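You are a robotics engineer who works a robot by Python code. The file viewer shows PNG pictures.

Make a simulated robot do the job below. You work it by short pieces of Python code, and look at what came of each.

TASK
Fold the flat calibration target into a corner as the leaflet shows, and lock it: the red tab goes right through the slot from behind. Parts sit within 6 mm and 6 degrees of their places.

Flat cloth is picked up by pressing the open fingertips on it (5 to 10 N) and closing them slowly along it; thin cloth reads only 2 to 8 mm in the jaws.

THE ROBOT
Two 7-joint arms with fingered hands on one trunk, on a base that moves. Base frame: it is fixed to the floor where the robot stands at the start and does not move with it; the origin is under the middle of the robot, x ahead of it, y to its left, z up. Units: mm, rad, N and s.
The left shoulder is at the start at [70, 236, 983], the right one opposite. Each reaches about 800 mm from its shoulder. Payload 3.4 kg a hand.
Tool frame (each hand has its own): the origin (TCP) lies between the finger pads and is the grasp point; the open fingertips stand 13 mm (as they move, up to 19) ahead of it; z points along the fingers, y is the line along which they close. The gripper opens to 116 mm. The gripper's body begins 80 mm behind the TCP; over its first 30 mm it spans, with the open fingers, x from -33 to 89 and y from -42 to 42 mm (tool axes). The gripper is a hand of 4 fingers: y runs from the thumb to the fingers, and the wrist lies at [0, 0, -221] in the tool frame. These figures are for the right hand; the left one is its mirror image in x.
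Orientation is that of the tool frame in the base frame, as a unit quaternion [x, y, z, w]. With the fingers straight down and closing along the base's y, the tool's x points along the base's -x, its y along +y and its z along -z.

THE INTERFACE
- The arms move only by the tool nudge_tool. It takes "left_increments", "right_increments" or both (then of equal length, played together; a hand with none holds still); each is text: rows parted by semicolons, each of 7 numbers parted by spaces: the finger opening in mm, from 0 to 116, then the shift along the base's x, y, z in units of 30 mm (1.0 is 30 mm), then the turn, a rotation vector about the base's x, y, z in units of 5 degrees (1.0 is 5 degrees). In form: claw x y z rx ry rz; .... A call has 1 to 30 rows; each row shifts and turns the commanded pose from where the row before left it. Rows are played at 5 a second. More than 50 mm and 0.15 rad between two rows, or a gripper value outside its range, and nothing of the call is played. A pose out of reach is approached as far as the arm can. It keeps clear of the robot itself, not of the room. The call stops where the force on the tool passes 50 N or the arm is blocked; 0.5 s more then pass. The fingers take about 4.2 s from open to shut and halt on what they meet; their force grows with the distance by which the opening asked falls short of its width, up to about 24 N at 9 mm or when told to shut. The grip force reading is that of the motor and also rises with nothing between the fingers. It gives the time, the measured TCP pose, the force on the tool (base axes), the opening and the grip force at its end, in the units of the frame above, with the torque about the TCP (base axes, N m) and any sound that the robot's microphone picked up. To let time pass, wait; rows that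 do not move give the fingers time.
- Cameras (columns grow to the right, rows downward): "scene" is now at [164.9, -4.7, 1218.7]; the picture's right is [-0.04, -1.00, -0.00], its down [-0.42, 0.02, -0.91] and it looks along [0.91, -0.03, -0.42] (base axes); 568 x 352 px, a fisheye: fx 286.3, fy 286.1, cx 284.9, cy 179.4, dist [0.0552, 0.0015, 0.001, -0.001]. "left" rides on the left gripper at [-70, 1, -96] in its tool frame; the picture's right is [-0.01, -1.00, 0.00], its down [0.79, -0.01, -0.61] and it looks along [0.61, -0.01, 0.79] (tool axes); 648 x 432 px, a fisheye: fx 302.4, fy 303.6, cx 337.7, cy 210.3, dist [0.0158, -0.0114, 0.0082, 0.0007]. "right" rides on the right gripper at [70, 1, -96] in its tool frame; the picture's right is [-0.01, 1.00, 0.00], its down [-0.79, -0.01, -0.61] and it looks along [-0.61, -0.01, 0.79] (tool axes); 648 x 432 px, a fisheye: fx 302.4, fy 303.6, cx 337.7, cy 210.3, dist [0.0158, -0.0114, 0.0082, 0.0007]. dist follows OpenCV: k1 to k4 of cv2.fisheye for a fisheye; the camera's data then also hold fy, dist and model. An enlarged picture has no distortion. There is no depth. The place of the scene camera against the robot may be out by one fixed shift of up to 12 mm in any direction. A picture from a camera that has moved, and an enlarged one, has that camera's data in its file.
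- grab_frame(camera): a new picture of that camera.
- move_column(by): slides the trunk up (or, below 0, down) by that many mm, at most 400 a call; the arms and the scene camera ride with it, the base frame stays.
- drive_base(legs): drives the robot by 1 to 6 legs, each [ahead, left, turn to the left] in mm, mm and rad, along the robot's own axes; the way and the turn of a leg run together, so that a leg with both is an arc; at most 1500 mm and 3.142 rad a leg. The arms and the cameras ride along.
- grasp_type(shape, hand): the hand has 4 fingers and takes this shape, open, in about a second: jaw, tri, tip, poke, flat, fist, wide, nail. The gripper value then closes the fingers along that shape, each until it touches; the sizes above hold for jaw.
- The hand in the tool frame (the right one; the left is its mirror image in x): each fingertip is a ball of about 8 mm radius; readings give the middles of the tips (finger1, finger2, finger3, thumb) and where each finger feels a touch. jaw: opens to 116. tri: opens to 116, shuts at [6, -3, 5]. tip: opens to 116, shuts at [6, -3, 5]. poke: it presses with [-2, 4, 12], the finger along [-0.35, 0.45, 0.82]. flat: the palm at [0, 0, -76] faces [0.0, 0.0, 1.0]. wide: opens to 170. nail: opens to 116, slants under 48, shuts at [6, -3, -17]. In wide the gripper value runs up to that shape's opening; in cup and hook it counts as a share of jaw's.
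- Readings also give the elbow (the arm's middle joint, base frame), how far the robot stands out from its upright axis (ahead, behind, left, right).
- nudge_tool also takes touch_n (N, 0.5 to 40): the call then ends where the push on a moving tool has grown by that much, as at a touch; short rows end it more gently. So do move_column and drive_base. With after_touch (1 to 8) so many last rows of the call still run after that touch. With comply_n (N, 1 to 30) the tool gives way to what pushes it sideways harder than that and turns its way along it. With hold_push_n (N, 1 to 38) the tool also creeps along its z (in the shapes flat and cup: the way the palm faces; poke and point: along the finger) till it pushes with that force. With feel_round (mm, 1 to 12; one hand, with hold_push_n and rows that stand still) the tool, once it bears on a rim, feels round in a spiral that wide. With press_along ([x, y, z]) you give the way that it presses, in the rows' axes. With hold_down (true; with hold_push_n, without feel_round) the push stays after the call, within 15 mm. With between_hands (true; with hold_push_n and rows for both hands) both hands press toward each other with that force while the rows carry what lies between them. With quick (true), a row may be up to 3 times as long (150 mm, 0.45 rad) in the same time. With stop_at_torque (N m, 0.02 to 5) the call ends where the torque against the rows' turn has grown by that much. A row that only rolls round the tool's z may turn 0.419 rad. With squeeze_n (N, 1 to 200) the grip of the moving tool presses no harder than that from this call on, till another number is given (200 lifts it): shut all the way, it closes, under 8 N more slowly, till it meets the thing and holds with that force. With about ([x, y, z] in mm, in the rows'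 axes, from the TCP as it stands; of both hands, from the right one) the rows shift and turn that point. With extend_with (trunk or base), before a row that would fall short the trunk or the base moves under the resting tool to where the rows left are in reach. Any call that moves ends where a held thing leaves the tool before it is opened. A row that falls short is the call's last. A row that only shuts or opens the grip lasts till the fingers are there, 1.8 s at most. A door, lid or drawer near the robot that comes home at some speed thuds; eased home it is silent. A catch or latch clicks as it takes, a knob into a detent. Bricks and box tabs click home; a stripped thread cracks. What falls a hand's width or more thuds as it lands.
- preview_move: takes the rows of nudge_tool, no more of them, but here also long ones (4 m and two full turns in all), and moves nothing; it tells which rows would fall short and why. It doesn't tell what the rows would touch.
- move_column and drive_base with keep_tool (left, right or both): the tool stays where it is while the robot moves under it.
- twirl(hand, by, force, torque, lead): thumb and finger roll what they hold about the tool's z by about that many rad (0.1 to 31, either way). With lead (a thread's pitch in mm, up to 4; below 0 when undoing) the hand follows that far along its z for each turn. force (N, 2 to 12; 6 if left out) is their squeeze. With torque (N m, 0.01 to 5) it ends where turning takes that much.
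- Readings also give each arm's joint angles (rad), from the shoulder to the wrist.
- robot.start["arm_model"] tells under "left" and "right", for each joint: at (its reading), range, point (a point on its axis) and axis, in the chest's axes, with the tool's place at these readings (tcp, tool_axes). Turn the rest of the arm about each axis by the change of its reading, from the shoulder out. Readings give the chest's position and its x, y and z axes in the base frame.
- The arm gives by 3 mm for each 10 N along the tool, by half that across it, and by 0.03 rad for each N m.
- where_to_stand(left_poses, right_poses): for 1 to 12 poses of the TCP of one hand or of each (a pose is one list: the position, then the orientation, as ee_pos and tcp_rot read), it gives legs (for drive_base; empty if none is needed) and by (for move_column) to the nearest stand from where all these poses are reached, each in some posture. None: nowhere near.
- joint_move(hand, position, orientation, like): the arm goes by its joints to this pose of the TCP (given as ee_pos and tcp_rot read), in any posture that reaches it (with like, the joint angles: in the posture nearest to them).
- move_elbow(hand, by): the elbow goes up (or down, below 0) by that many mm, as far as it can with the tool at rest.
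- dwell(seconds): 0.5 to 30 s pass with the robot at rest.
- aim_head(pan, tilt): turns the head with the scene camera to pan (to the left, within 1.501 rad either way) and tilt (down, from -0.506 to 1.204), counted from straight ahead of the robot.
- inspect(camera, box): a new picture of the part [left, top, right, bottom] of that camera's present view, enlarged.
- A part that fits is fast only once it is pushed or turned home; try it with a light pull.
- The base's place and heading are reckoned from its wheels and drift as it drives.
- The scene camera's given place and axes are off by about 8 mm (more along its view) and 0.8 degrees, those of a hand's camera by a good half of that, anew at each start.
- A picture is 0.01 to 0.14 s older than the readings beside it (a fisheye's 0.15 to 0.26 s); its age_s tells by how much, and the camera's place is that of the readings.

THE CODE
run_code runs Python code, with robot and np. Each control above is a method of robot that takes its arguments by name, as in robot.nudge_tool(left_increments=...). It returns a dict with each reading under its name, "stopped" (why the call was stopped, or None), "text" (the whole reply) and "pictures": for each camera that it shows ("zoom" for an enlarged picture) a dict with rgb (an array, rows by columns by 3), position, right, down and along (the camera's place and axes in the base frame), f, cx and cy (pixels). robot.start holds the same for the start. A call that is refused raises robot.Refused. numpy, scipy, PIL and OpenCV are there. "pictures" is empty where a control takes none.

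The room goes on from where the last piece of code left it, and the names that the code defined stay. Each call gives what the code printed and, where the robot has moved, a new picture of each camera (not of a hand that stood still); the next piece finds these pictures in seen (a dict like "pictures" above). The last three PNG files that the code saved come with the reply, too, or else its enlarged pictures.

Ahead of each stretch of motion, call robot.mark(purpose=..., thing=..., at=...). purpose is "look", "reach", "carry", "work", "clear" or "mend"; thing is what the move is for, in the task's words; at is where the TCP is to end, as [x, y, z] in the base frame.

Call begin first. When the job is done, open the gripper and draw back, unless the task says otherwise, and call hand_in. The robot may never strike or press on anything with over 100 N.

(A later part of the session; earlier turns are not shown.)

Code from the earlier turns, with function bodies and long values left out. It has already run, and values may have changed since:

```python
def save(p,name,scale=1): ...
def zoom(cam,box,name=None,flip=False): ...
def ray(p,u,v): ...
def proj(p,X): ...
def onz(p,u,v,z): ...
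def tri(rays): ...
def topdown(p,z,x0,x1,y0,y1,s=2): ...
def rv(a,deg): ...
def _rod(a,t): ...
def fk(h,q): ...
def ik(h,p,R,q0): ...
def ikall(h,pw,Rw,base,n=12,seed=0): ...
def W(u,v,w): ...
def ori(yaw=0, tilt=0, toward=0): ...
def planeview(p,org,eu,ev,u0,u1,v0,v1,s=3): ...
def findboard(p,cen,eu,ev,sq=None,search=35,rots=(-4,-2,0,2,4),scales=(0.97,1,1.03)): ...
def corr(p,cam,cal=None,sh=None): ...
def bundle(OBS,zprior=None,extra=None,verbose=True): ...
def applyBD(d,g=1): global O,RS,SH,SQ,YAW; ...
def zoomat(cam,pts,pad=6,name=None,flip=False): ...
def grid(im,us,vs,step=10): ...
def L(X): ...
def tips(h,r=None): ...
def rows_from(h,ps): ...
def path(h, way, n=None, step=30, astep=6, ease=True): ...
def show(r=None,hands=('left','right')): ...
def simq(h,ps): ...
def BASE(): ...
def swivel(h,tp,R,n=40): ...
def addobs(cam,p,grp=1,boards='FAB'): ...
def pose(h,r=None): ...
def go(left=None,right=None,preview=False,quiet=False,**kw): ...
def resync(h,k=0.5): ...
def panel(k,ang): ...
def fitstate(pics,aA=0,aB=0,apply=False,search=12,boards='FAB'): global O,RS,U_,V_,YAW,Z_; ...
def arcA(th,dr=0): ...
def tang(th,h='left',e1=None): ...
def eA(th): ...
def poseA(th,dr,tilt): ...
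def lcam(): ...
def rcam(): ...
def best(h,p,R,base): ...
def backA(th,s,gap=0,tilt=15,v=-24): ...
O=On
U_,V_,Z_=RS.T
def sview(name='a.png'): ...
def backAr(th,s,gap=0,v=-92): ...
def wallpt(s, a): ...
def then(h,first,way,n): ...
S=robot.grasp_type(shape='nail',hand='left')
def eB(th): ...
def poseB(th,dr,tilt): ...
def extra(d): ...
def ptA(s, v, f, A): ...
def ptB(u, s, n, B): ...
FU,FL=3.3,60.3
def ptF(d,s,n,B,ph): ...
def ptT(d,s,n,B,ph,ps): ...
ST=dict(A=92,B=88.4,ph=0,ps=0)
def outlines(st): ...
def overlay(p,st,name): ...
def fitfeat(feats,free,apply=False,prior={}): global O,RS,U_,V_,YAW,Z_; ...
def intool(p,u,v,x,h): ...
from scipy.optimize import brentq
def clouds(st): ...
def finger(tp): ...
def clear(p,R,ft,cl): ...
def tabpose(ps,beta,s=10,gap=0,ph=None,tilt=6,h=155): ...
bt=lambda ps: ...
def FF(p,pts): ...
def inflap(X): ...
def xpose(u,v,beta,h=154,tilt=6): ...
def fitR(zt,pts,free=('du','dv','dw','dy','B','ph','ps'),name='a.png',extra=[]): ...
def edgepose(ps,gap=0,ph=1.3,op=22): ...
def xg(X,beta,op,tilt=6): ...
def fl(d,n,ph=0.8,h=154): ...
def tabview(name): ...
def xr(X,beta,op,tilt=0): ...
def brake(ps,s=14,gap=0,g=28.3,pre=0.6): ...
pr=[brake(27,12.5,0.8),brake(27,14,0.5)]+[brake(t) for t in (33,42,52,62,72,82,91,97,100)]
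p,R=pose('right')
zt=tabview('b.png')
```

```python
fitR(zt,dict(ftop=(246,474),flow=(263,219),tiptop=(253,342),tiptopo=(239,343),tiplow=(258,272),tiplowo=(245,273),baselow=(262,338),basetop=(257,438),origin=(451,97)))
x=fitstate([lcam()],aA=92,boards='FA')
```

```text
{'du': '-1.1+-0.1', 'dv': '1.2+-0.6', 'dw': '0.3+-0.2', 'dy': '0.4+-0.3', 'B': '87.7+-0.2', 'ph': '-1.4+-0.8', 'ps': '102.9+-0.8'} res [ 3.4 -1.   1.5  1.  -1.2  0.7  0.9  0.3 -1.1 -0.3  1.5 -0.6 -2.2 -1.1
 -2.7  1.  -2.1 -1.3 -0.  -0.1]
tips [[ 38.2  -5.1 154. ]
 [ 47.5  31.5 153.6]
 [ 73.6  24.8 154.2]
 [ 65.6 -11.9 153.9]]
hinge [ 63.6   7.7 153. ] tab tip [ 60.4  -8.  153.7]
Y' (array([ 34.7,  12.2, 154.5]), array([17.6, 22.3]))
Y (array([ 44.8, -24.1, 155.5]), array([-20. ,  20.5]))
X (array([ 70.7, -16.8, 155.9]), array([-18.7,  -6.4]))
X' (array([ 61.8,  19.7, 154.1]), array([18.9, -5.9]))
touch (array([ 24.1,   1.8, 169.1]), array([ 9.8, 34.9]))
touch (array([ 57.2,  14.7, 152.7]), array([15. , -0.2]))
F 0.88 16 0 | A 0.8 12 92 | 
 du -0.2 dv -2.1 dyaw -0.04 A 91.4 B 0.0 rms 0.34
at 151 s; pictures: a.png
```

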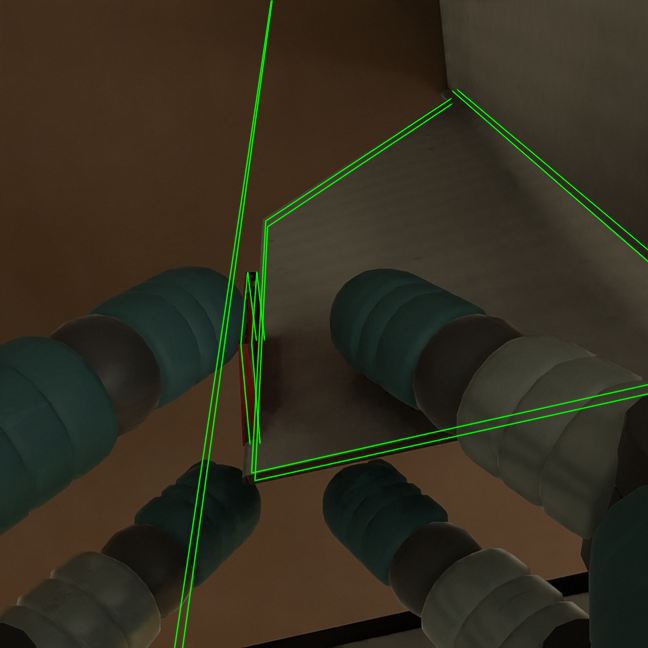

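```python
resync('right',0.5)
def xl(X,beta,op,tilt=8,y=None):
    R=ori(90-beta,tilt,90-beta); return W(*X)-R@np.array([-18.9,-(op/2+7.4) if y is None else -y,3.8]),R,op
def xd(ps,s,gap=0):
    a=np.radians(ps); r=7.1+gap; return FL+s*np.cos(a)+r*np.sin(a),s*np.sin(a)-r*np.cos(a)
p,R=pose('right'); print(inflap(p+R@[-18.9,-13.4,3.8]))
robot.mark(purpose='work',thing='crease the red tab',at=xl(fl(*xd(120,12),0,155),53,12)[0].tolist())
pr=[(p+U_*a-V_*b,R,12) for a,b in ((2,1),(5,1.5),(8.5,1.5),(12,2))]+[xl(fl(d,n,0,h),b,12,t) for d,n,h,b,t in ((85,-12,155.5,16,1),(86,-7,155,22,2.5),(85,-2,155,29,4),(82.5,2,155,36,5.5),(79.5,5,155,42,7),(*xd(57,14,2.5),155,44.5,8))]
for q in pr: print([inflap(q[0]+q[1]@t)[0][:2].round(1).tolist() for t in np.array(S['right_fingertips'])])
go(None,pr); print(S['right_fingertips'])
zt=tabview('b.png')
```

```text
(array([ 70.7, -17.7, 155.9]), array([-19.6,  -6.2]))
[[36.0, 12.2], [46.2, -24.0], [72.1, -16.7], [63.1, 19.8]]
[[39.0, 12.8], [49.2, -23.5], [75.1, -16.1], [66.1, 20.4]]
[[42.5, 12.9], [52.7, -23.4], [78.6, -16.0], [69.6, 20.5]]
[[46.0, 13.5], [56.2, -22.8], [82.1, -15.4], [73.1, 21.0]]
[[47.7, 17.8], [59.0, -18.2], [84.7, -10.0], [74.6, 26.2]]
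[[45.9, 18.7], [60.9, -15.8], [85.6, -5.1], [71.7, 29.9]]
[[42.2, 18.6], [61.3, -13.8], [84.5, -0.2], [66.5, 32.9]]
[[37.7, 17.2], [60.6, -12.7], [81.9, 3.7], [60.1, 34.3]]
[[33.6, 15.3], [59.3, -11.9], [78.9, 6.6], [54.1, 34.7]]
[[29.8, 14.7], [56.6, -11.4], [75.3, 8.0], [49.4, 35.0]]
right miss [0.3 0.9 0.5] [ 0.2 -0.2  0.2]
t 154.1 stopped: None
left tcp(sheet) [-104.3  -13.3  161.5] F(sheet) [-0.8  2.3  9.8] T [0.19, -0.04, 0.09] grip 32.6 0.0 elbow [623.1, 294.9, 1341.6] q [2.011, 0.508, -1.995, 2.182, -1.34, 1.065, 3.021]
   tips(sheet) [[-123.9, -35.4, 181.2], [-85.9, -34.8, 181.7], [-84.2, 13.0, 177.2], [-122.8, 12.6, 176.5]]
right tcp(sheet) [ 57.3  -2.9 161.3] F(sheet) [ 1.2 -1.4  1.2] T [0.05, 0.02, 0.07] grip 11.7 0.2 elbow [596.0, -234.0, 1293.8] q [1.801, -0.091, -1.995, 1.007, -1.091, 1.466, 1.84]
   tips(sheet) [[33.9, -7.6, 159.6], [59.8, 20.0, 154.6], [80.4, 0.4, 155.4], [54.5, -25.3, 158.9]]
   left_touch [None, None, [18.9, -22.1, -9.4], [-17.5, -21.5, -9.7]]
   right_touch [[13.8, 27.7, -5.9], None, [-11.7, -11.5, 4.8], None]
   right joints allow a turn about the tool's z of [1.222, -4.887]
[[19.3, 13.4, 4.3], [-18.9, 14.1, 4.2], [-19.1, -14.3, 3.3], [17.5, -13.7, 4.7]]
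at 154 s; pictures: scene, right, b.png
```

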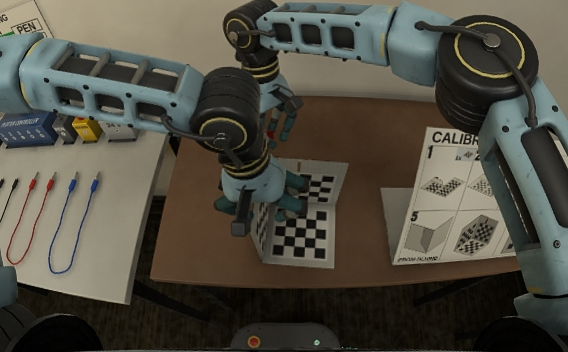

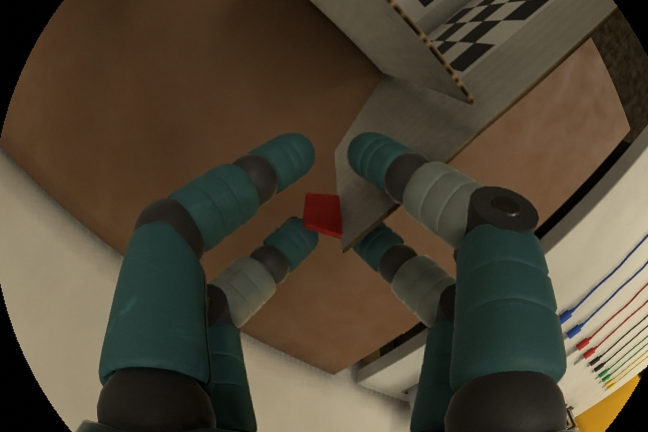

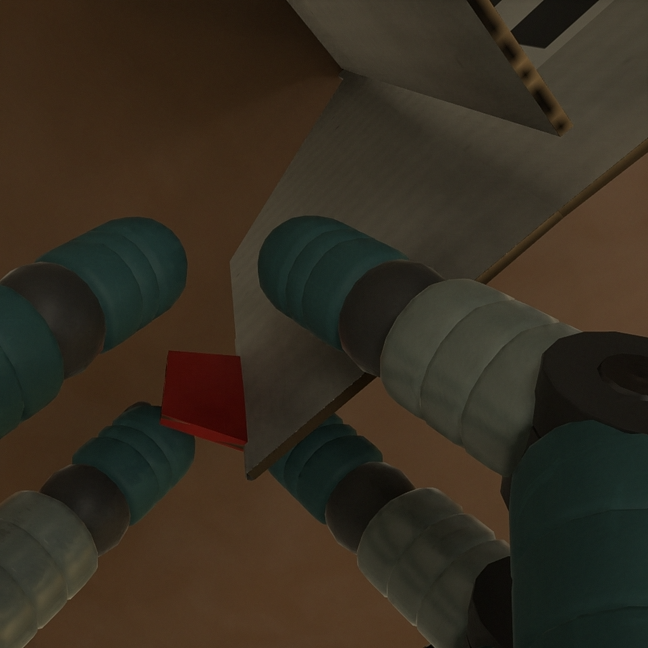

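```python
ST['ps']=55
fitR(zt,dict(ftop=(246,472),flow=(230,263),tiptop=(163,414),tiplow=(169,351),baselow=(240,356),basetop=(247,441),origin=(347,76),Acorner=(561,136),hinge=(562,211)),free=('du','dv','dw','dy','A','B','ph','ps'))
```

```text
{'du': '2.7+-0.1', 'dv': '-2.2+-0.2', 'dw': '-0.1+-0.3', 'dy': '0.1+-0.3', 'A': '90.7+-0.1', 'B': '87.3+-0.1', 'ph': '-2.6+-0.6', 'ps': '60.8+-1.1'} res [ 1.9 -0.9 -0.2 -1.8 -0.3  0.3 -0.  -0.4 -1.   0.5 -0.4  1.4 -2.6 -1.4
  0.7  0.8 -0.2 -1.2 -0.4  0.2]
tips [[ 31.2  -5.4 159.7]
 [ 57.2  22.2 154.7]
 [ 77.7   2.5 155.5]
 [ 51.8 -23.1 159.1]]
hinge [ 63.5   9.9 152.9] tab tip [ 72.   -3.7 153.5]
Y' (array([ 27.3,  14.1, 160.1]), array([-3.8, 35.7]))
Y (array([ 54.5, -12.5, 156.4]), array([-13.7,  -1. ]))
X (array([ 74.1,   8.1, 156.3]), array([13.8, -8.1]))
X' (array([ 47. ,  32.7, 158.6]), array([22. , 27.5]))
touch (array([ 22.5,  -0.5, 170.1]), array([-18.9,  32.7]))
touch (array([ 66.7,  11.2, 155.6]), array([12.9, -0.1]))
at 154 s; pictures: a.png
```

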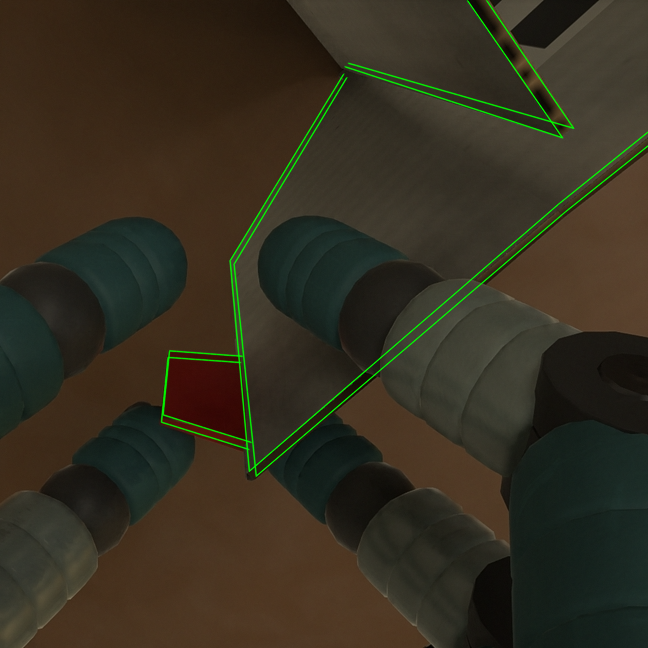

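```python
resync('right',1.0)
def pinchpose(ps,s,pre,beta,ph=-1.8,op=12,y=14.0):
    d,n=xd(ps,s,-pre); return xl(fl(d,n,ph,156),beta+ph,op,8,y)
pr=[pinchpose(*a) for a in ((66,13.5,0,47.5),(74,13.2,0.6,49),(82,13,1.1,50.5),(90,12.7,1.5,52),(98,12.5,1.8,53),(106,12.2,2,53.5),(113,12,2,53.5),(119,12,2,53),(122,12,2,52.5))]
go(None,pr); print(S['right_fingertips'])
zt=tabview('b.png')
```

```text
right miss [-0.2 -0.9  0.1] [-0.   0.3  0.3]
t 156.5 stopped: None
left tcp(sheet) [-107.3  -10.9  161.6] F(sheet) [-1.2  1.6 10.6] T [0.24, -0.03, 0.08] grip 32.6 0.2 elbow [623.1, 294.9, 1341.6] q [2.012, 0.508, -1.995, 2.183, -1.34, 1.063, 3.023]
   tips(sheet) [[-126.9, -33.1, 181.3], [-88.9, -32.4, 181.8], [-87.3, 15.3, 177.3], [-125.9, 15.0, 176.7]]
right tcp(sheet) [ 38.8  -5.4 162.1] F(sheet) [ 2.2 -1.8  1.4] T [0.02, 0.01, 0.03] grip 11.7 0.1 elbow [598.6, -250.8, 1299.8] q [1.827, -0.045, -1.998, 1.117, -1.075, 1.438, 1.995]
   tips(sheet) [[15.2, -6.6, 160.3], [43.8, 17.0, 155.2], [62.1, -4.7, 156.0], [33.7, -27.4, 159.9]]
   left_touch [None, None, [19.5, -22.5, -10.3], [-18.7, -21.8, -10.0]]
   right_touch [[14.0, 29.4, -6.4], [-13.7, 8.8, 5.0], [-17.3, -7.3, 5.3], None]
   right joints allow a turn about the tool's z of [1.047, -5.061]
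[[18.5, 14.1, 4.5], [-18.9, 14.1, 4.2], [-19.1, -14.3, 3.3], [17.5, -13.7, 4.7]]
at 156 s; pictures: scene, right, b.png
```

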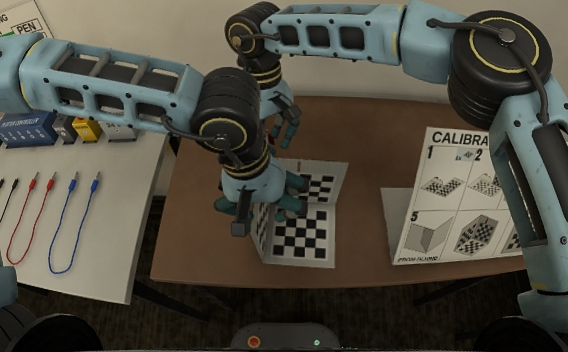

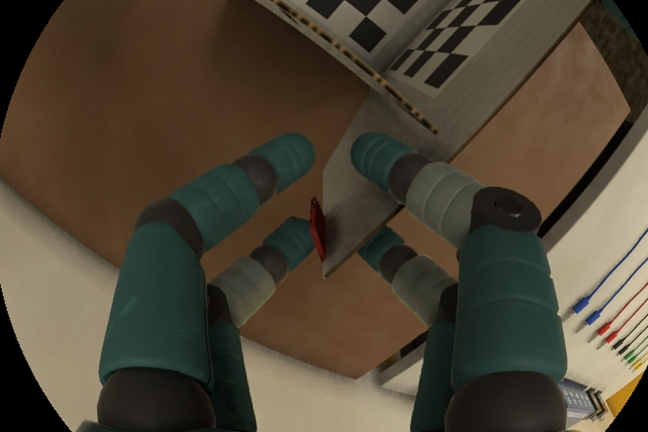

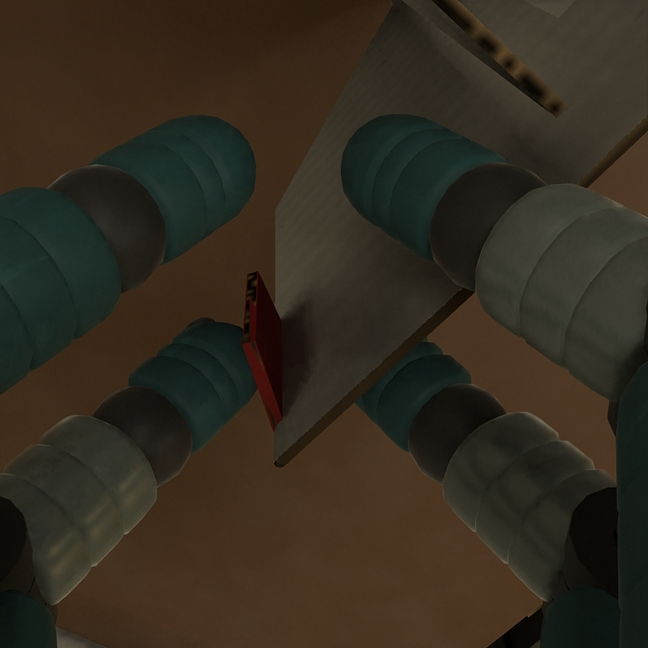

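```python
ST['ps']=125
fitR(zt,dict(ftop=(274,459),flow=(275,210),tiptop=(253,340),tiptopo=(243,343),tiplow=(257,271),tiplowo=(248,273),baselow=(282,320),basetop=(282,422),Acorner=(556,117)),free=('du','dv','dw','dy','A','B','ph','ps'))
```

```text
{'du': '-0.9+-0.1', 'dv': '0.0+-0.2', 'dw': '0.0+-0.2', 'dy': '0.2+-0.2', 'A': '90.6+-0.1', 'B': '87.2+-0.1', 'ph': '0.3+-0.6', 'ps': '121.1+-0.8'} res [ 3.4 -1.8  1.3 -0.8 -0.2 -0.   0.4 -0.1 -0.7 -0.7  0.1 -0.3 -2.7  2.3
 -2.1  1.6 -0.  -0.  -0.2  0.3]
tips [[ 16.2  -6.7 160.3]
 [ 44.8  16.8 155.2]
 [ 63.1  -4.9 156. ]
 [ 34.5 -27.6 159.9]]
hinge [ 63.6   7.  153. ] tab tip [ 55.3  -6.6 153.7]
Y' (array([ 12.9,  14.3, 160.6]), array([36.7, 33.2]))
Y (array([ 41.5,  -9.6, 156.6]), array([ 1.5, 21.1]))
X (array([ 59.8,  12.1, 156.4]), array([10.6, -5.9]))
X' (array([ 31.4,  35.1, 159.2]), array([44.9,  6.6]))
touch (array([  7.8,  -0.8, 171.5]), array([26.4, 45.3]))
touch (array([ 40.8,  -2.1, 156.2]), array([ 8.2, 17.8]))
touch (array([ 53.8,   8. , 154.9]), array([10.2,  1.5]))
at 156 s; pictures: a.png
```

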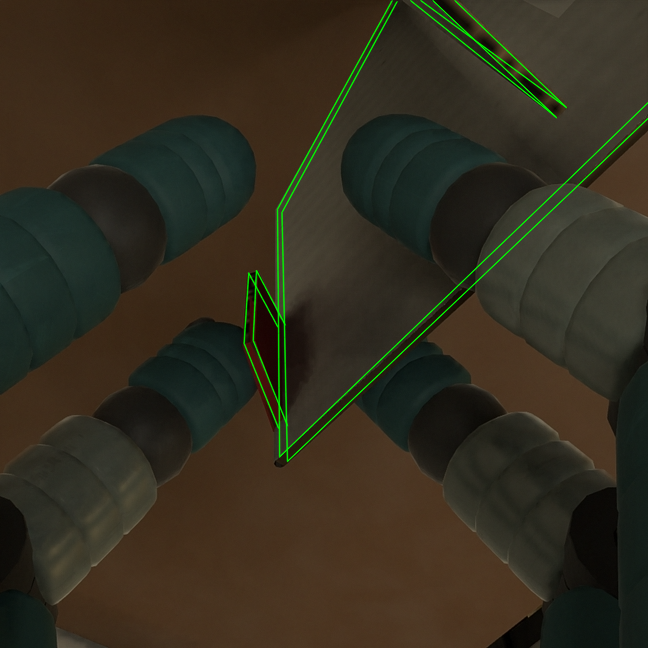

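```python
resync('right',1.0)
def midpose(d,n,beta,tilt,op,ph=0.3,h=156.4):
    R=ori(90-beta,tilt,90-beta); return W(*fl(d,n,ph,h))-R@np.array([-19,0,3.8]),R,op
print(L(midpose(50.6,1.25,50.7,8,12)[0]),L(pose('right')[0]))
pr=[midpose(50.6-4.9*t,1.25-0.3*t,50.7+4.3*t,8+6*min(1,1.3*t),12 if t<0.45 else 6) for t in (0.1,0.25,0.42,0.6,0.76,0.9,1,1)]
go(None,pr,preview=True)
go(None,pr); print(S['right_fingertips'])
zt=tabview('b.png')
```

```text
[ 39.7  -5.6 161.9] [ 39.8  -5.6 162. ]
every row is in reach
right fingertips at the last pose, as now bent (base frame): [[739.0, -32.0, 1015.0], [773.0, -16.0, 1006.0], [784.0, -42.0, 1006.0], [752.0, -57.0, 1014.0]]
right miss [ 0.3  1.  -1.7] [-0.  -0.1  0.1]
t 158.6 stopped: None
left tcp(sheet) [-106.3  -10.9  161.4] F(sheet) [-1.6  0.2  9.8] T [0.21, -0.02, 0.04] grip 32.6 0.5 elbow [620.8, 293.8, 1338.5] q [2.011, 0.506, -1.995, 2.182, -1.339, 1.065, 3.021]
   tips(sheet) [[-125.9, -33.0, 181.2], [-87.9, -32.5, 181.7], [-86.5, 13.9, 176.8], [-124.6, 15.1, 176.5]]
right tcp(sheet) [ 35.   -2.8 162. ] F(sheet) [ 3.6 -0.2 -1.3] T [-0.01, 0.0, -0.05] grip 8.8 3.3 elbow [595.1, -227.3, 1289.3] q [1.787, -0.126, -2.0, 0.958, -1.021, 1.557, 2.004]
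   tips(sheet) [[17.2, -9.6, 166.0], [44.5, 14.0, 154.5], [55.0, -1.4, 153.7], [24.7, -18.7, 163.8]]
   left_touch [None, None, [18.8, -21.2, -10.4], [-18.1, -21.9, -9.3]]
   right_touch [None, [-14.9, 3.1, 3.5], [-20.2, -5.4, 3.1], None]
   right joints allow a turn about the tool's z of [1.047, -5.061]
[[18.9, 4.6, 0.6], [-18.7, 8.2, 3.1], [-18.6, -10.4, 4.0], [17.5, -7.1, 2.5]]
at 159 s; pictures: scene, right, b.png
```

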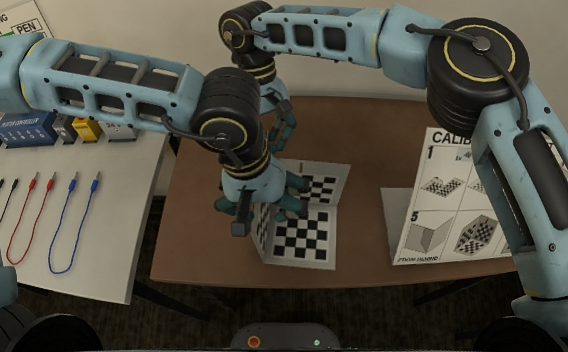

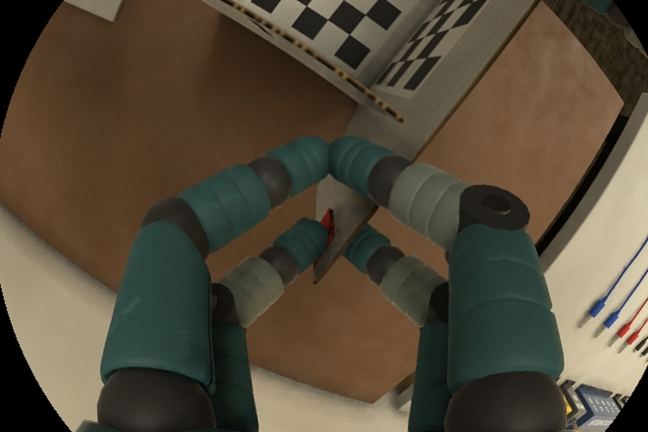

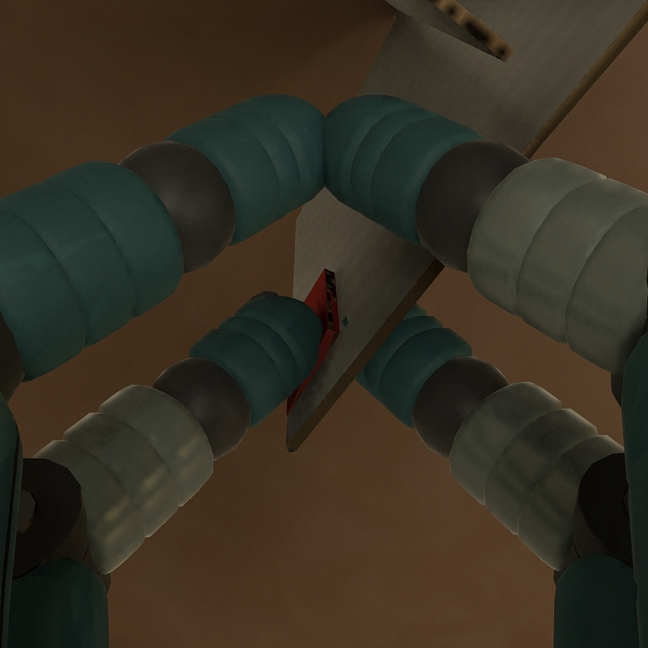

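```python
ST['ps']=165
fitR(zt,dict(ftop=(286,445),tiptop=(339,330),tiptopo=(329,334),tiplow=(335,270),tiplowo=(325,270),basetop=(289,411),Acorner=(503,61),origin=(396,14)),free=('du','dv','dw','dy','A','B','ph','ps'),name='c.png')
resync('right',0.5)
robot.mark(purpose='clear',thing='red tab',at=midpose(59,1,45,8,24)[0].tolist())
p,R=pose('right'); m0=inflap(p+R@[-19,0,3.8])[0]; print(m0)
pr=[(p,R,26)]+[midpose(m0[0]+(58-m0[0])*t,m0[1]+(1.5-m0[1])*t,55-13*t,14-6*t,26,ST['ph'],m0[2]) for t in (0.02,0.08,0.18,0.3,0.45,0.62,0.8,0.93,1)]
go(None,pr); print(S['right_fingertips'])
zt=tabview('b.png')
```

```text
{'du': '-0.6+-0.1', 'dv': '-2.3+-0.2', 'dw': '0.1+-0.2', 'dy': '-1.3+-0.2', 'A': '90.7+-0.1', 'B': '86.8+-0.2', 'ph': '-2.1+-0.6', 'ps': '173.3+-0.7'} res [ 0.6 -0.9 -0.3  2.   0.7 -3.1 -1.   0.8  0.8 -1.3 -0.6  2.   0.5  0.4
 -0.8 -1.1 -0.1 -0.4  0.3 -0.6]
tips [[ 18.   -6.9 165.9]
 [ 44.8  17.3 154.5]
 [ 55.6   2.1 153.6]
 [ 25.7 -15.8 163.8]]
hinge [ 63.6  10.9 152.8] tab tip [ 47.7   8.5 153. ]
Y' (array([ 14.1,  16.9, 166.1]), array([ 47.8, -11.4]))
Y (array([ 41.8,  -6.9, 156. ]), array([17.6,  9. ]))
X (array([ 52. ,   8.5, 154.3]), array([ 9.3, -7.5]))
X' (array([ 21.4,  25.9, 163.4]), array([ 41.6, -21.2]))
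touch (array([ 41.5,  -0.6, 156.2]), array([18.6,  2.7]))
touch (array([ 50.6,   3.4, 155.1]), array([10. , -2.3]))
[ 46.3   0.3 155.7]
right miss [-0.7 -0.2  0.1] [0.1 0.3 0.1]
t 161.6 stopped: None
left tcp(sheet) [-105.3  -11.2  161.3] F(sheet) [-0.7  0.7  9.4] T [0.24, 0.05, -0.01] grip 32.6 0.4 elbow [620.8, 293.8, 1338.5] q [2.009, 0.506, -1.995, 2.18, -1.339, 1.065, 3.018]
   tips(sheet) [[-124.5, -33.7, 181.0], [-86.5, -32.4, 181.5], [-86.3, 13.3, 176.2], [-124.2, 14.4, 176.4]]
right tcp(sheet) [ 48.4  -4.3 161.1] F(sheet) [-0.9  0.7  0.4] T [0.0, -0.01, 0.0] grip 26.3 0.1 elbow [597.5, -246.6, 1295.6] q [1.813, -0.056, -1.99, 1.079, -1.1, 1.456, 1.85]
   tips(sheet) [[19.0, -4.1, 158.6], [44.1, 23.1, 153.8], [76.4, -4.6, 153.9], [50.8, -31.7, 158.5]]
   left_touch [None, None, [13.8, -23.1, -10.4], [-16.4, -21.9, -9.7]]
   right_touch [None, [-13.6, 16.0, 5.3], None, None]
   right joints allow a turn about the tool's z of [1.222, -4.887]
[[18.9, 22.0, 5.3], [-18.4, 21.5, 4.8], [-19.3, -21.0, 4.4], [18.2, -20.1, 5.1]]
at 162 s; pictures: scene, right, c.png, b.png
```

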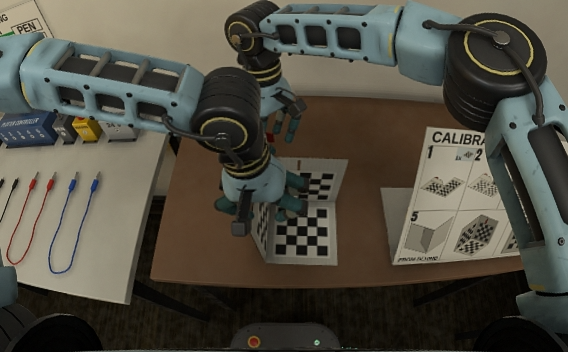

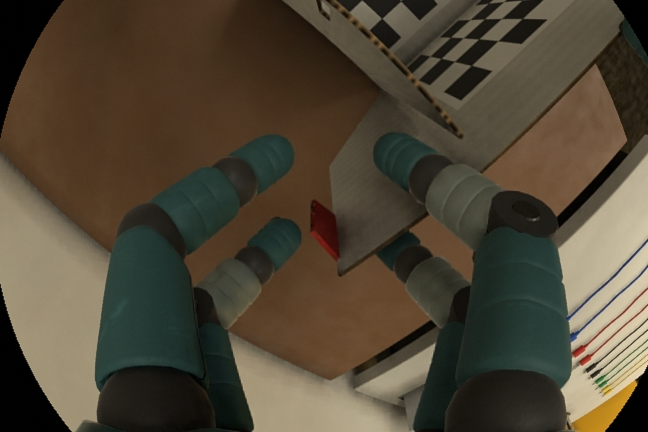

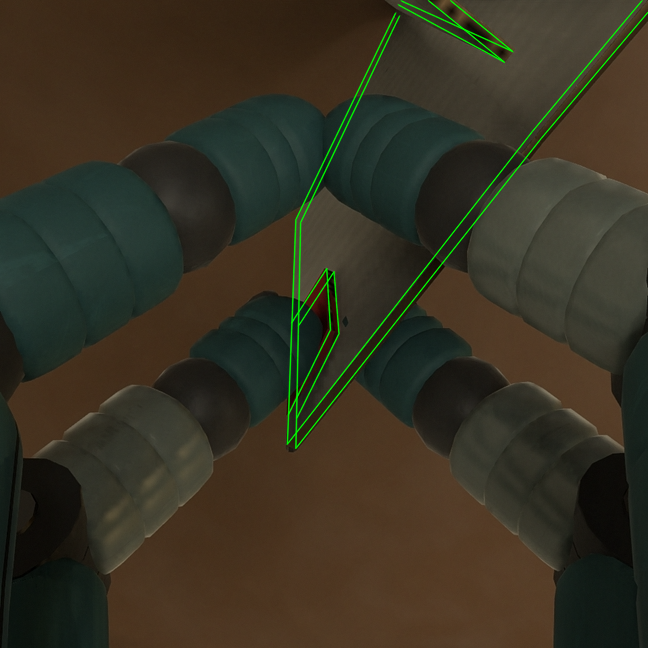

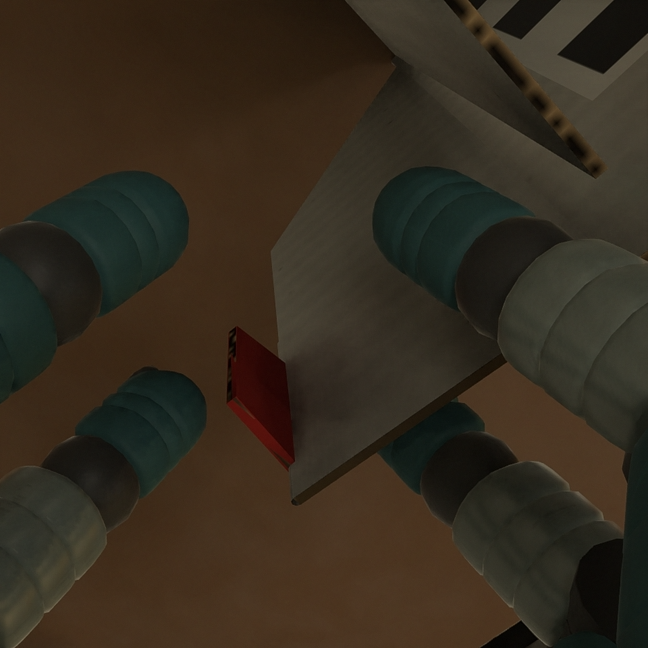

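```python
ST['ps']=95
fitR(zt,dict(ftop=(291,497),flow=(272,253),tiptop=(237,398),tiptopo=(226,404),tiplow=(237,326),tiplowo=(229,331),baselow=(286,363),basetop=(294,461),Acorner=(596,178),origin=(397,65)),free=('du','dv','dw','dy','A','B','ph','ps'))
# direct check from the two tab edges
def onw(p,uv,w): return L(onz(p,*uv,O[2]+w))
a=onw(zt,(237,398),158.6)-onw(zt,(294,461),162.3); b=onw(zt,(237,326),134.5)-onw(zt,(286,363),130.5); f=onw(zt,(291,497),170)-onw(zt,(500,354),170)
for t in (a,b): print(t,np.degrees(np.arctan2(f[1],f[0])-np.arctan2(t[1],t[0])))
zb=zoomat('left',tips('left')[2:],pad=55,name='c.png')
```

```text
{'du': '2.0+-0.1', 'dv': '3.0+-0.2', 'dw': '-0.5+-0.2', 'dy': '3.0+-0.3', 'A': '90.6+-0.1', 'B': '86.5+-0.2', 'ph': '-0.2+-0.8', 'ps': '93.3+-0.9'} res [ 1.9 -1.5  1.4 -0.5 -1.7 -0.4  1.1 -0.9 -0.4  0.6  1.1  0.5 -1.8  1.2
 -1.8  1.7 -0.1 -0.1 -2.1 -3.8]
tips [[ 16.6  -7.9 159.1]
 [ 43.1  18.  154.3]
 [ 73.9 -11.3 154.4]
 [ 47.  -37.1 159. ]]
hinge [ 63.6   9.6 152.9] tab tip [ 62.7  -6.3 153.9]
Y' (array([ 13.3,  17.7, 159.1]), array([20.5, 45.9]))
Y (array([ 39.8,  -8.3, 155.9]), array([-7.1, 21. ]))
X (array([ 70.5,  21.1, 154.2]), array([ 20.4, -11.4]))
X' (array([ 43.5,  47. , 157.2]), array([47.9, 14. ]))
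touch (array([ 40.3,  -1. , 155.7]), array([ 0.2, 20.1]))
[ -0.7 -14.5  -3.7] 89.09429997942925
[ -0.8 -14.7   4. ] 89.51646254206953
at 162 s; pictures: a.png, c.png
```

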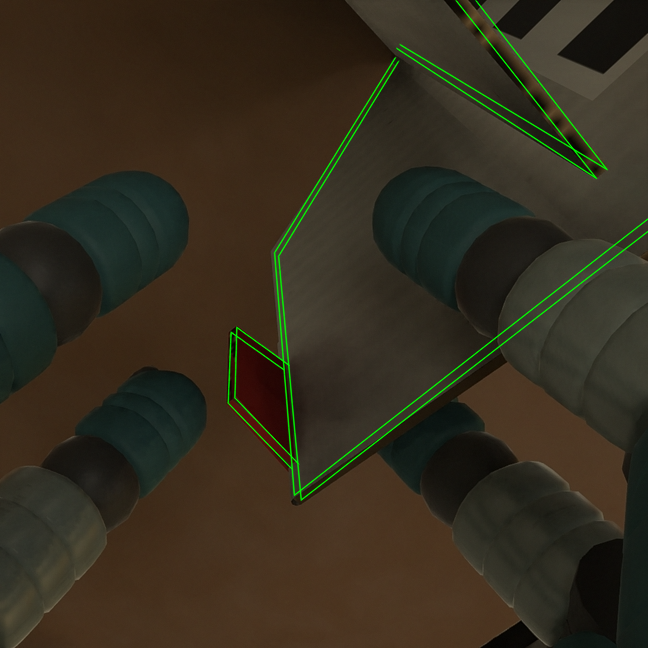

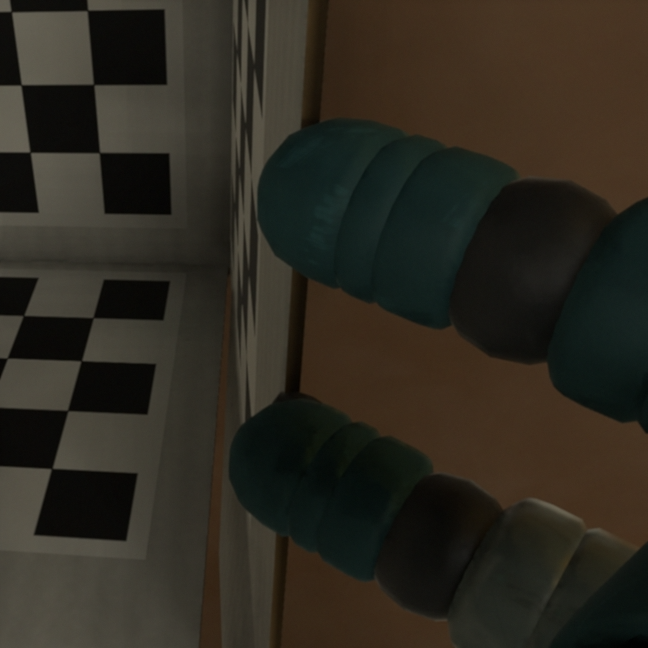

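```python
resync('right',0.7)
def flappose(ph,dd,alpha,op,gap=0,h=156,tilt=5,B=None):
    R=ori(180-alpha,tilt,90-alpha); X=W(*ptF(dd,h,-(8.3+gap),ST['B'] if B is None else B,ph)); return X-R@np.array([-19,-(op/2+8),4.5]),R,op
robot.mark(purpose='reach',thing='flap of the calibration target',at=flappose(0,51,65,82,3)[0].tolist())
p,R=pose('right'); q=flappose(0,51,65,82,5,h=188)
pr=then('right',[(p+Z_*a+V_*b,R,26) for a,b in ((3,1),(9,2.5),(18,3),(27,3),(33,3))],[q],12)
go(None,pr); print(S['right_fingertips'])
def cornerview(name): return zoomat('right',[W(-25,20,175),W(75,20,175),W(75,-25,135),W(-10,-75,172),W(0,-75,125),W(64,0,70),W(0,0,0)],pad=10,name=name)
zt=cornerview('b.png')
zl=zoomat('left',[W(0,15,0),W(0,-70,172),W(70,15,160),W(0,15,175),W(0,-70,100)],pad=10,name='c.png')
x=fitstate([lcam()],aA=91,boards='FA'); x=fitstate([sview('a.png')],aA=91,boards='FA')
```

```text
right miss [0.3 1.3 0.1] [ 0.  -0.   0.4]
t 165.4 stopped: None
left tcp(sheet) [-107.7   -8.4  161.7] F(sheet) [-0.5  0.1  9.2] T [0.2, 0.01, -0.02] grip 32.6 0.5 elbow [618.8, 293.3, 1337.3] q [2.009, 0.508, -1.995, 2.18, -1.339, 1.065, 3.016]
   tips(sheet) [[-128.0, -29.9, 181.4], [-90.0, -30.6, 181.9], [-87.5, 15.0, 176.6], [-125.3, 18.1, 176.8]]
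right tcp(sheet) [ 18.7 -11.6 194.9] F(sheet) [ 0.3 -0.4  0.5] T [-0.01, 0.01, -0.03] grip 81.2 0.1 elbow [594.9, -291.4, 1305.1] q [1.826, 0.106, -1.82, 1.342, -1.211, 1.48, 0.777]
   tips(sheet) [[-17.6, -49.3, 193.7], [-33.6, -15.1, 194.7], [54.6, 26.7, 185.7], [70.1, -7.7, 185.9]]
   left_touch [None, None, [14.0, -24.0, -10.1], [-17.5, -21.3, -10.5]]
   right joints allow a turn about the tool's z of [2.618, -3.665]
[[18.5, 48.7, 5.4], [-19.3, 48.6, 4.4], [-19.2, -49.4, 4.9], [18.5, -48.7, 4.8]]
F 0.86 15 0 | A 0.8 12 91 | 
 du -2.3 dv 1.0 dyaw 0.91 A 91.7 B 0.0 rms 0.30
F 0.86 14 0 | A 0.58 5 91 | 
 du -1.2 dv -0.5 dyaw 0.71 A 91.6 B 0.0 rms 0.23
at 165 s; pictures: scene, right, b.png, c.png, a.png
```

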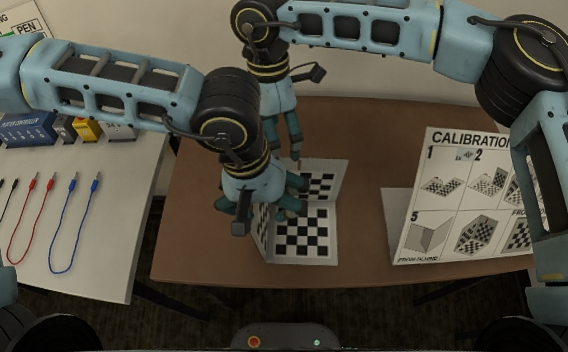

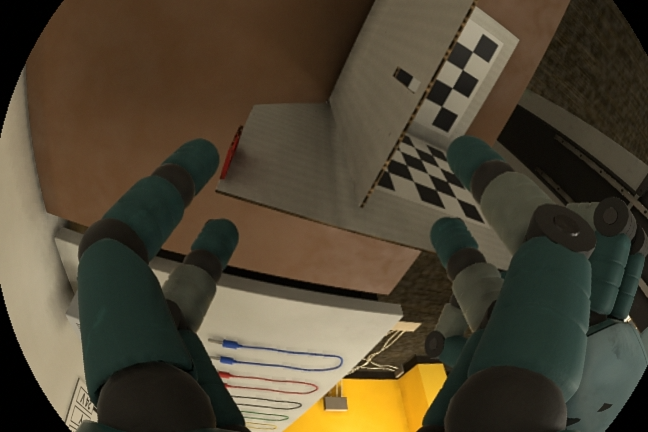

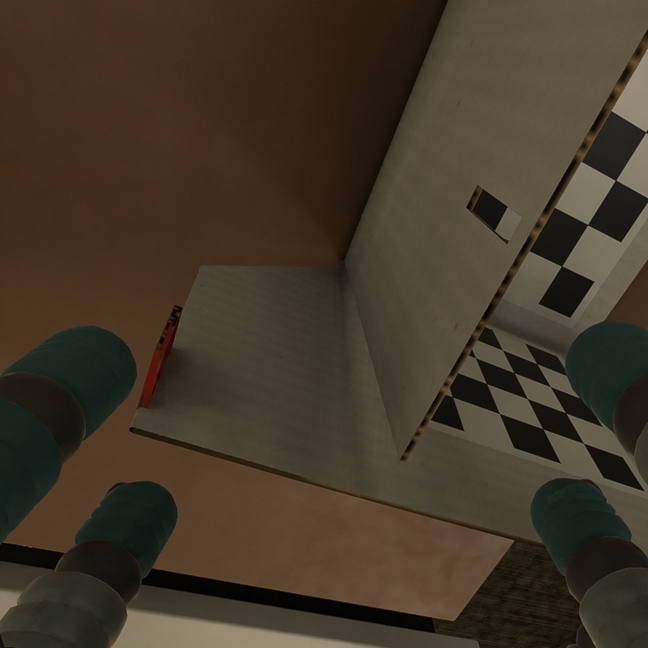

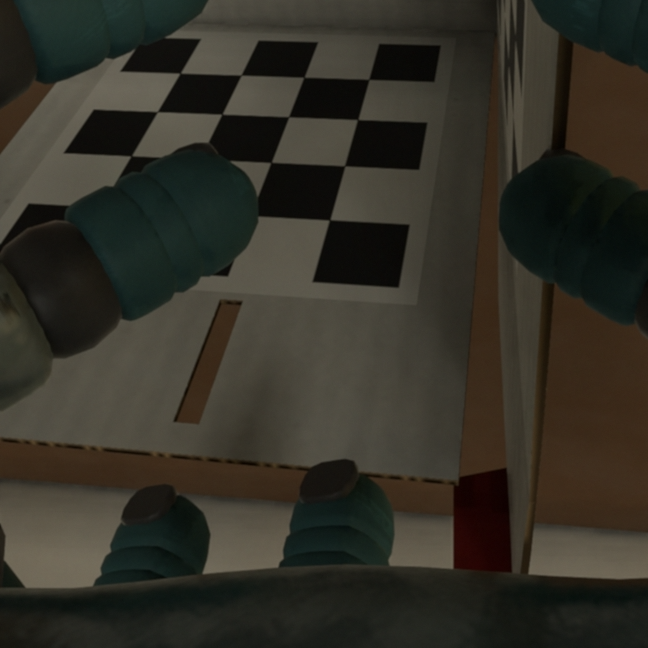

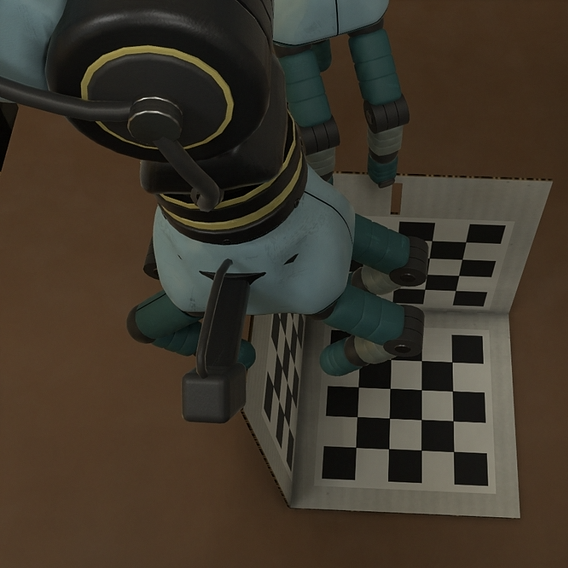

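```python
def slotf(p,pts,f=-1):
    return [(p,lambda d,s=s,v=v:ptA(s,v,f,d['A']),uv,1.5) for (s,v),uv in zip(((130,-62.5),(164,-62.5),(164,-56.5),(130,-56.5)),pts) if uv]
fitR(zt,dict(ftop=(133,427),flow=(200,266),tiptop=(163,349),tiplow=(182,308),basetop=(150,407),Acorner=(400,460),origin=(345,264)),free=('du','dv','dw','dy','A','B','ph','ps'),extra=slotf(zt,[(478,184),(521,216),(508,244),(466,208)]))
a,b,c_=onw(zt,(133,427),170),onw(zt,(540,543),170),onw(zt,(403,461),170); print(a,b,c_, 'gap',np.interp(c_[0],[b[0],a[0]],[b[1],a[1]])-c_[1])
a,b,c_=onw(zl,(523,570),170),onw(zl,(546,290),170),onw(zl,(458,483),170); print(a,b,c_, 'gap',np.interp(c_[0],[b[0],a[0]],[b[1],a[1]])-c_[1])
show(hands=['left'])
```

```text
{'du': '-0.7+-0.2', 'dv': '-0.7+-0.2', 'dw': '-0.5+-0.3', 'dy': '1.4+-0.2', 'A': '90.7+-0.1', 'B': '85.1+-0.2', 'ph': '-0.0+-0.8', 'ps': '90.9+-1.3'} res [ 2.2 -1.   1.5 -0.1 -0.2  1.6 -0.2 -0.7 -4.  -0.2 -0.3 -1.9 -1.  -1.8
  0.1  1.2  0.5  0.7 -0.9 -0. ]
tips [[-18.1 -48.2 194.3]
 [-33.3 -13.5 195.3]
 [ 56.   26.  186.2]
 [ 70.6  -8.8 186.4]]
hinge [ 63.6  13.1 152.6] tab tip [ 63.4  -2.8 154. ]
Y' (array([-21.4,  64.6, 190.3]), array([65.8, 80.7]))
Y (array([-36.6,  30.1, 194.2]), array([31.6, 96.4]))
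X (array([ 52.7, -10. , 188.6]), array([-9.8,  7.8]))
X' (array([ 67.3,  24.7, 185.8]), array([24.6, -7.4]))
[ 64.2  14.2 170. ] [-58.2  15.  170. ] [ -2.9   1.  170. ] gap 13.69250890088055
[ 36.6  15.7 170. ] [-61.4  18.  170. ] [  0.5   2.  170. ] gap 14.557522162616701
t 165.4 stopped: None
left tcp(sheet) [-107.1   -5.1  162.2] F(sheet) [-0.5  0.1  9.2] T [0.2, 0.01, -0.02] grip 32.6 0.5 elbow [618.8, 293.3, 1337.3] q [2.009, 0.508, -1.995, 2.18, -1.339, 1.065, 3.016]
   tips(sheet) [[-128.0, -26.0, 182.0], [-90.0, -27.6, 182.4], [-86.3, 17.9, 177.1], [-124.0, 21.9, 177.4]]
   left_touch [None, None, [14.0, -24.0, -10.1], [-17.5, -21.3, -10.5]]
   right joints allow a turn about the tool's z of [2.618, -3.665]
at 165 s; pictures: a.png
```

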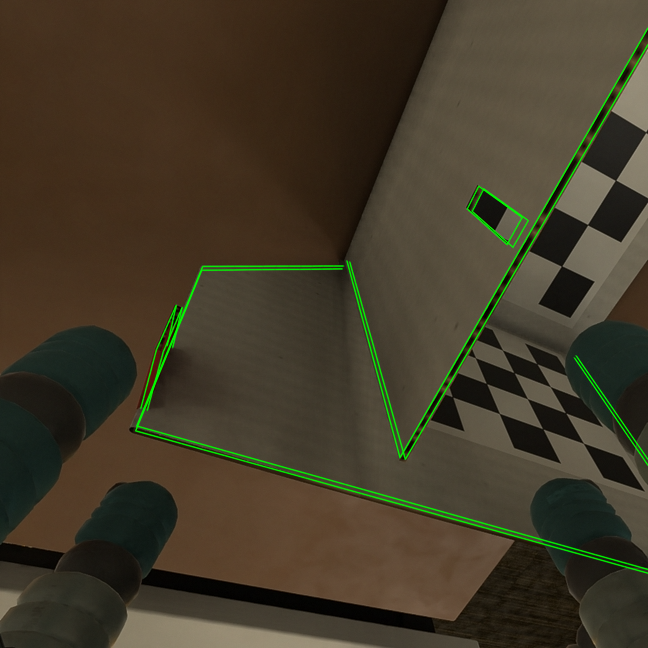

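```python
resync('right',0.7); ST['B']=89.2
p,R=pose('left'); f=np.array([0.1,0.3,0.55,0.8,0.95,1,1,1,1])
pl=[(p-V_*12*t+Z_*0.5*t,R,36) for t in f]
pr=[flappose(0,51,65,82,g,h,B=85.1+4.1*t) for t,g,h in zip(f,(3,4,5,5,5,5,4.5,3.5,2.5),(188,187,186,183,178,171,164,159,156))]
robot.mark(purpose='work',thing='square the side wall and fold the flap behind the slot wall',at=flappose(90,43,90,10)[0].tolist())
go(pl,pr)
zt=cornerview('a.png')
if not S['stopped'] and np.linalg.norm(S['right_force'])<2.5 and S.get('left_touch'):
    ph_=(1,4,8,13,19,25,31,37,43,49,55,60,64,66)
    pr=[flappose(t,51-6*t/66,np.interp(t,[0,20,45,66],[65,72,80,86]),float(np.interp(t,[0,8,20,45,60,66],[82,82,76,58,43,43]))) for t in ph_]
    go(None,pr); print(S['right_fingertips'])
    zt=zoomat('right',[W(-25,10,175),W(45,10,175),W(45,-70,130),W(-10,-80,172),W(0,-80,125),W(30,-60,70)],pad=10,name='b.png')
    zl=zoomat('left',[W(0,15,0),W(0,-70,172),W(70,15,160),W(0,15,175),W(0,-70,100)],pad=10,name='c.png')
```

```text
left miss [ 0.5 -0.7  4.5] [ 0.3  0.1 -0. ]
right miss [ 0.8 -0.3 -0.8] [ 0.1 -0.1 -0.1]
t 167.8 stopped: None
left tcp(sheet) [-107.8  -18.3  163.7] F(sheet) [ 0.4 -0.6  9.6] T [0.25, 0.05, -0.01] grip 32.6 0.6 elbow [618.0, 272.6, 1354.8] q [2.077, 0.431, -2.046, 2.155, -1.278, 0.997, 3.016]
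   tips(sheet) [[-128.7, -39.3, 183.5], [-90.7, -40.9, 183.9], [-87.0, 4.6, 178.6], [-124.7, 8.6, 178.9]]
right tcp(sheet) [ 19.2 -25.  163. ] F(sheet) [-0.4  0.2  0.4] T [-0.02, 0.01, -0.02] grip 81.2 0.0 elbow [596.8, -301.1, 1296.6] q [1.798, 0.136, -1.88, 1.386, -1.234, 1.41, 0.756]
   tips(sheet) [[-17.4, -62.4, 161.8], [-33.2, -28.0, 162.8], [55.4, 13.0, 154.0], [70.7, -21.5, 154.0]]
   left_touch [None, None, [14.0, -22.8, -9.2], [-18.5, -22.5, -10.4]]
   left joints allow a turn about the tool's z of [5.934, 0.0]
   right joints allow a turn about the tool's z of [2.618, -3.665]
right miss [ 0.  -1.3 -0.6] [0.1 0.3 0.2]
t 171.1 stopped: None
left tcp(sheet) [-106.9  -19.   164. ] F(sheet) [ 1.5  0.6 13.2] T [0.38, 0.23, -0.08] grip 35.0 0.1 elbow [618.2, 274.2, 1358.3] q [2.077, 0.429, -2.04, 2.147, -1.267, 1.004, 3.007]
   tips(sheet) [[-127.8, -40.0, 183.8], [-89.8, -42.6, 182.8], [-85.4, 6.7, 177.4], [-123.2, 9.7, 177.2]]
right tcp(sheet) [  1.6 -57.8 162.1] F(sheet) [ 0.6  0.5 -0.3] T [0.01, 0.02, 0.03] grip 41.7 0.1 elbow [585.9, -339.4, 1306.1] q [1.84, 0.284, -1.911, 1.578, -1.22, 1.349, 1.14]
   tips(sheet) [[-25.0, -78.6, 160.9], [-27.9, -40.7, 159.7], [28.9, -36.8, 153.4], [31.6, -73.8, 154.4]]
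   left_touch [None, None, None, [-19.3, -24.2, -8.4]]
   right joints allow a turn about the tool's z of [2.269, -4.189]
[[18.8, 27.8, 3.8], [-19.2, 27.8, 5.0], [-18.9, -29.4, 6.1], [18.2, -29.3, 5.0]]
at 171 s; pictures: scene, right, left, a.png, b.png, c.png
```

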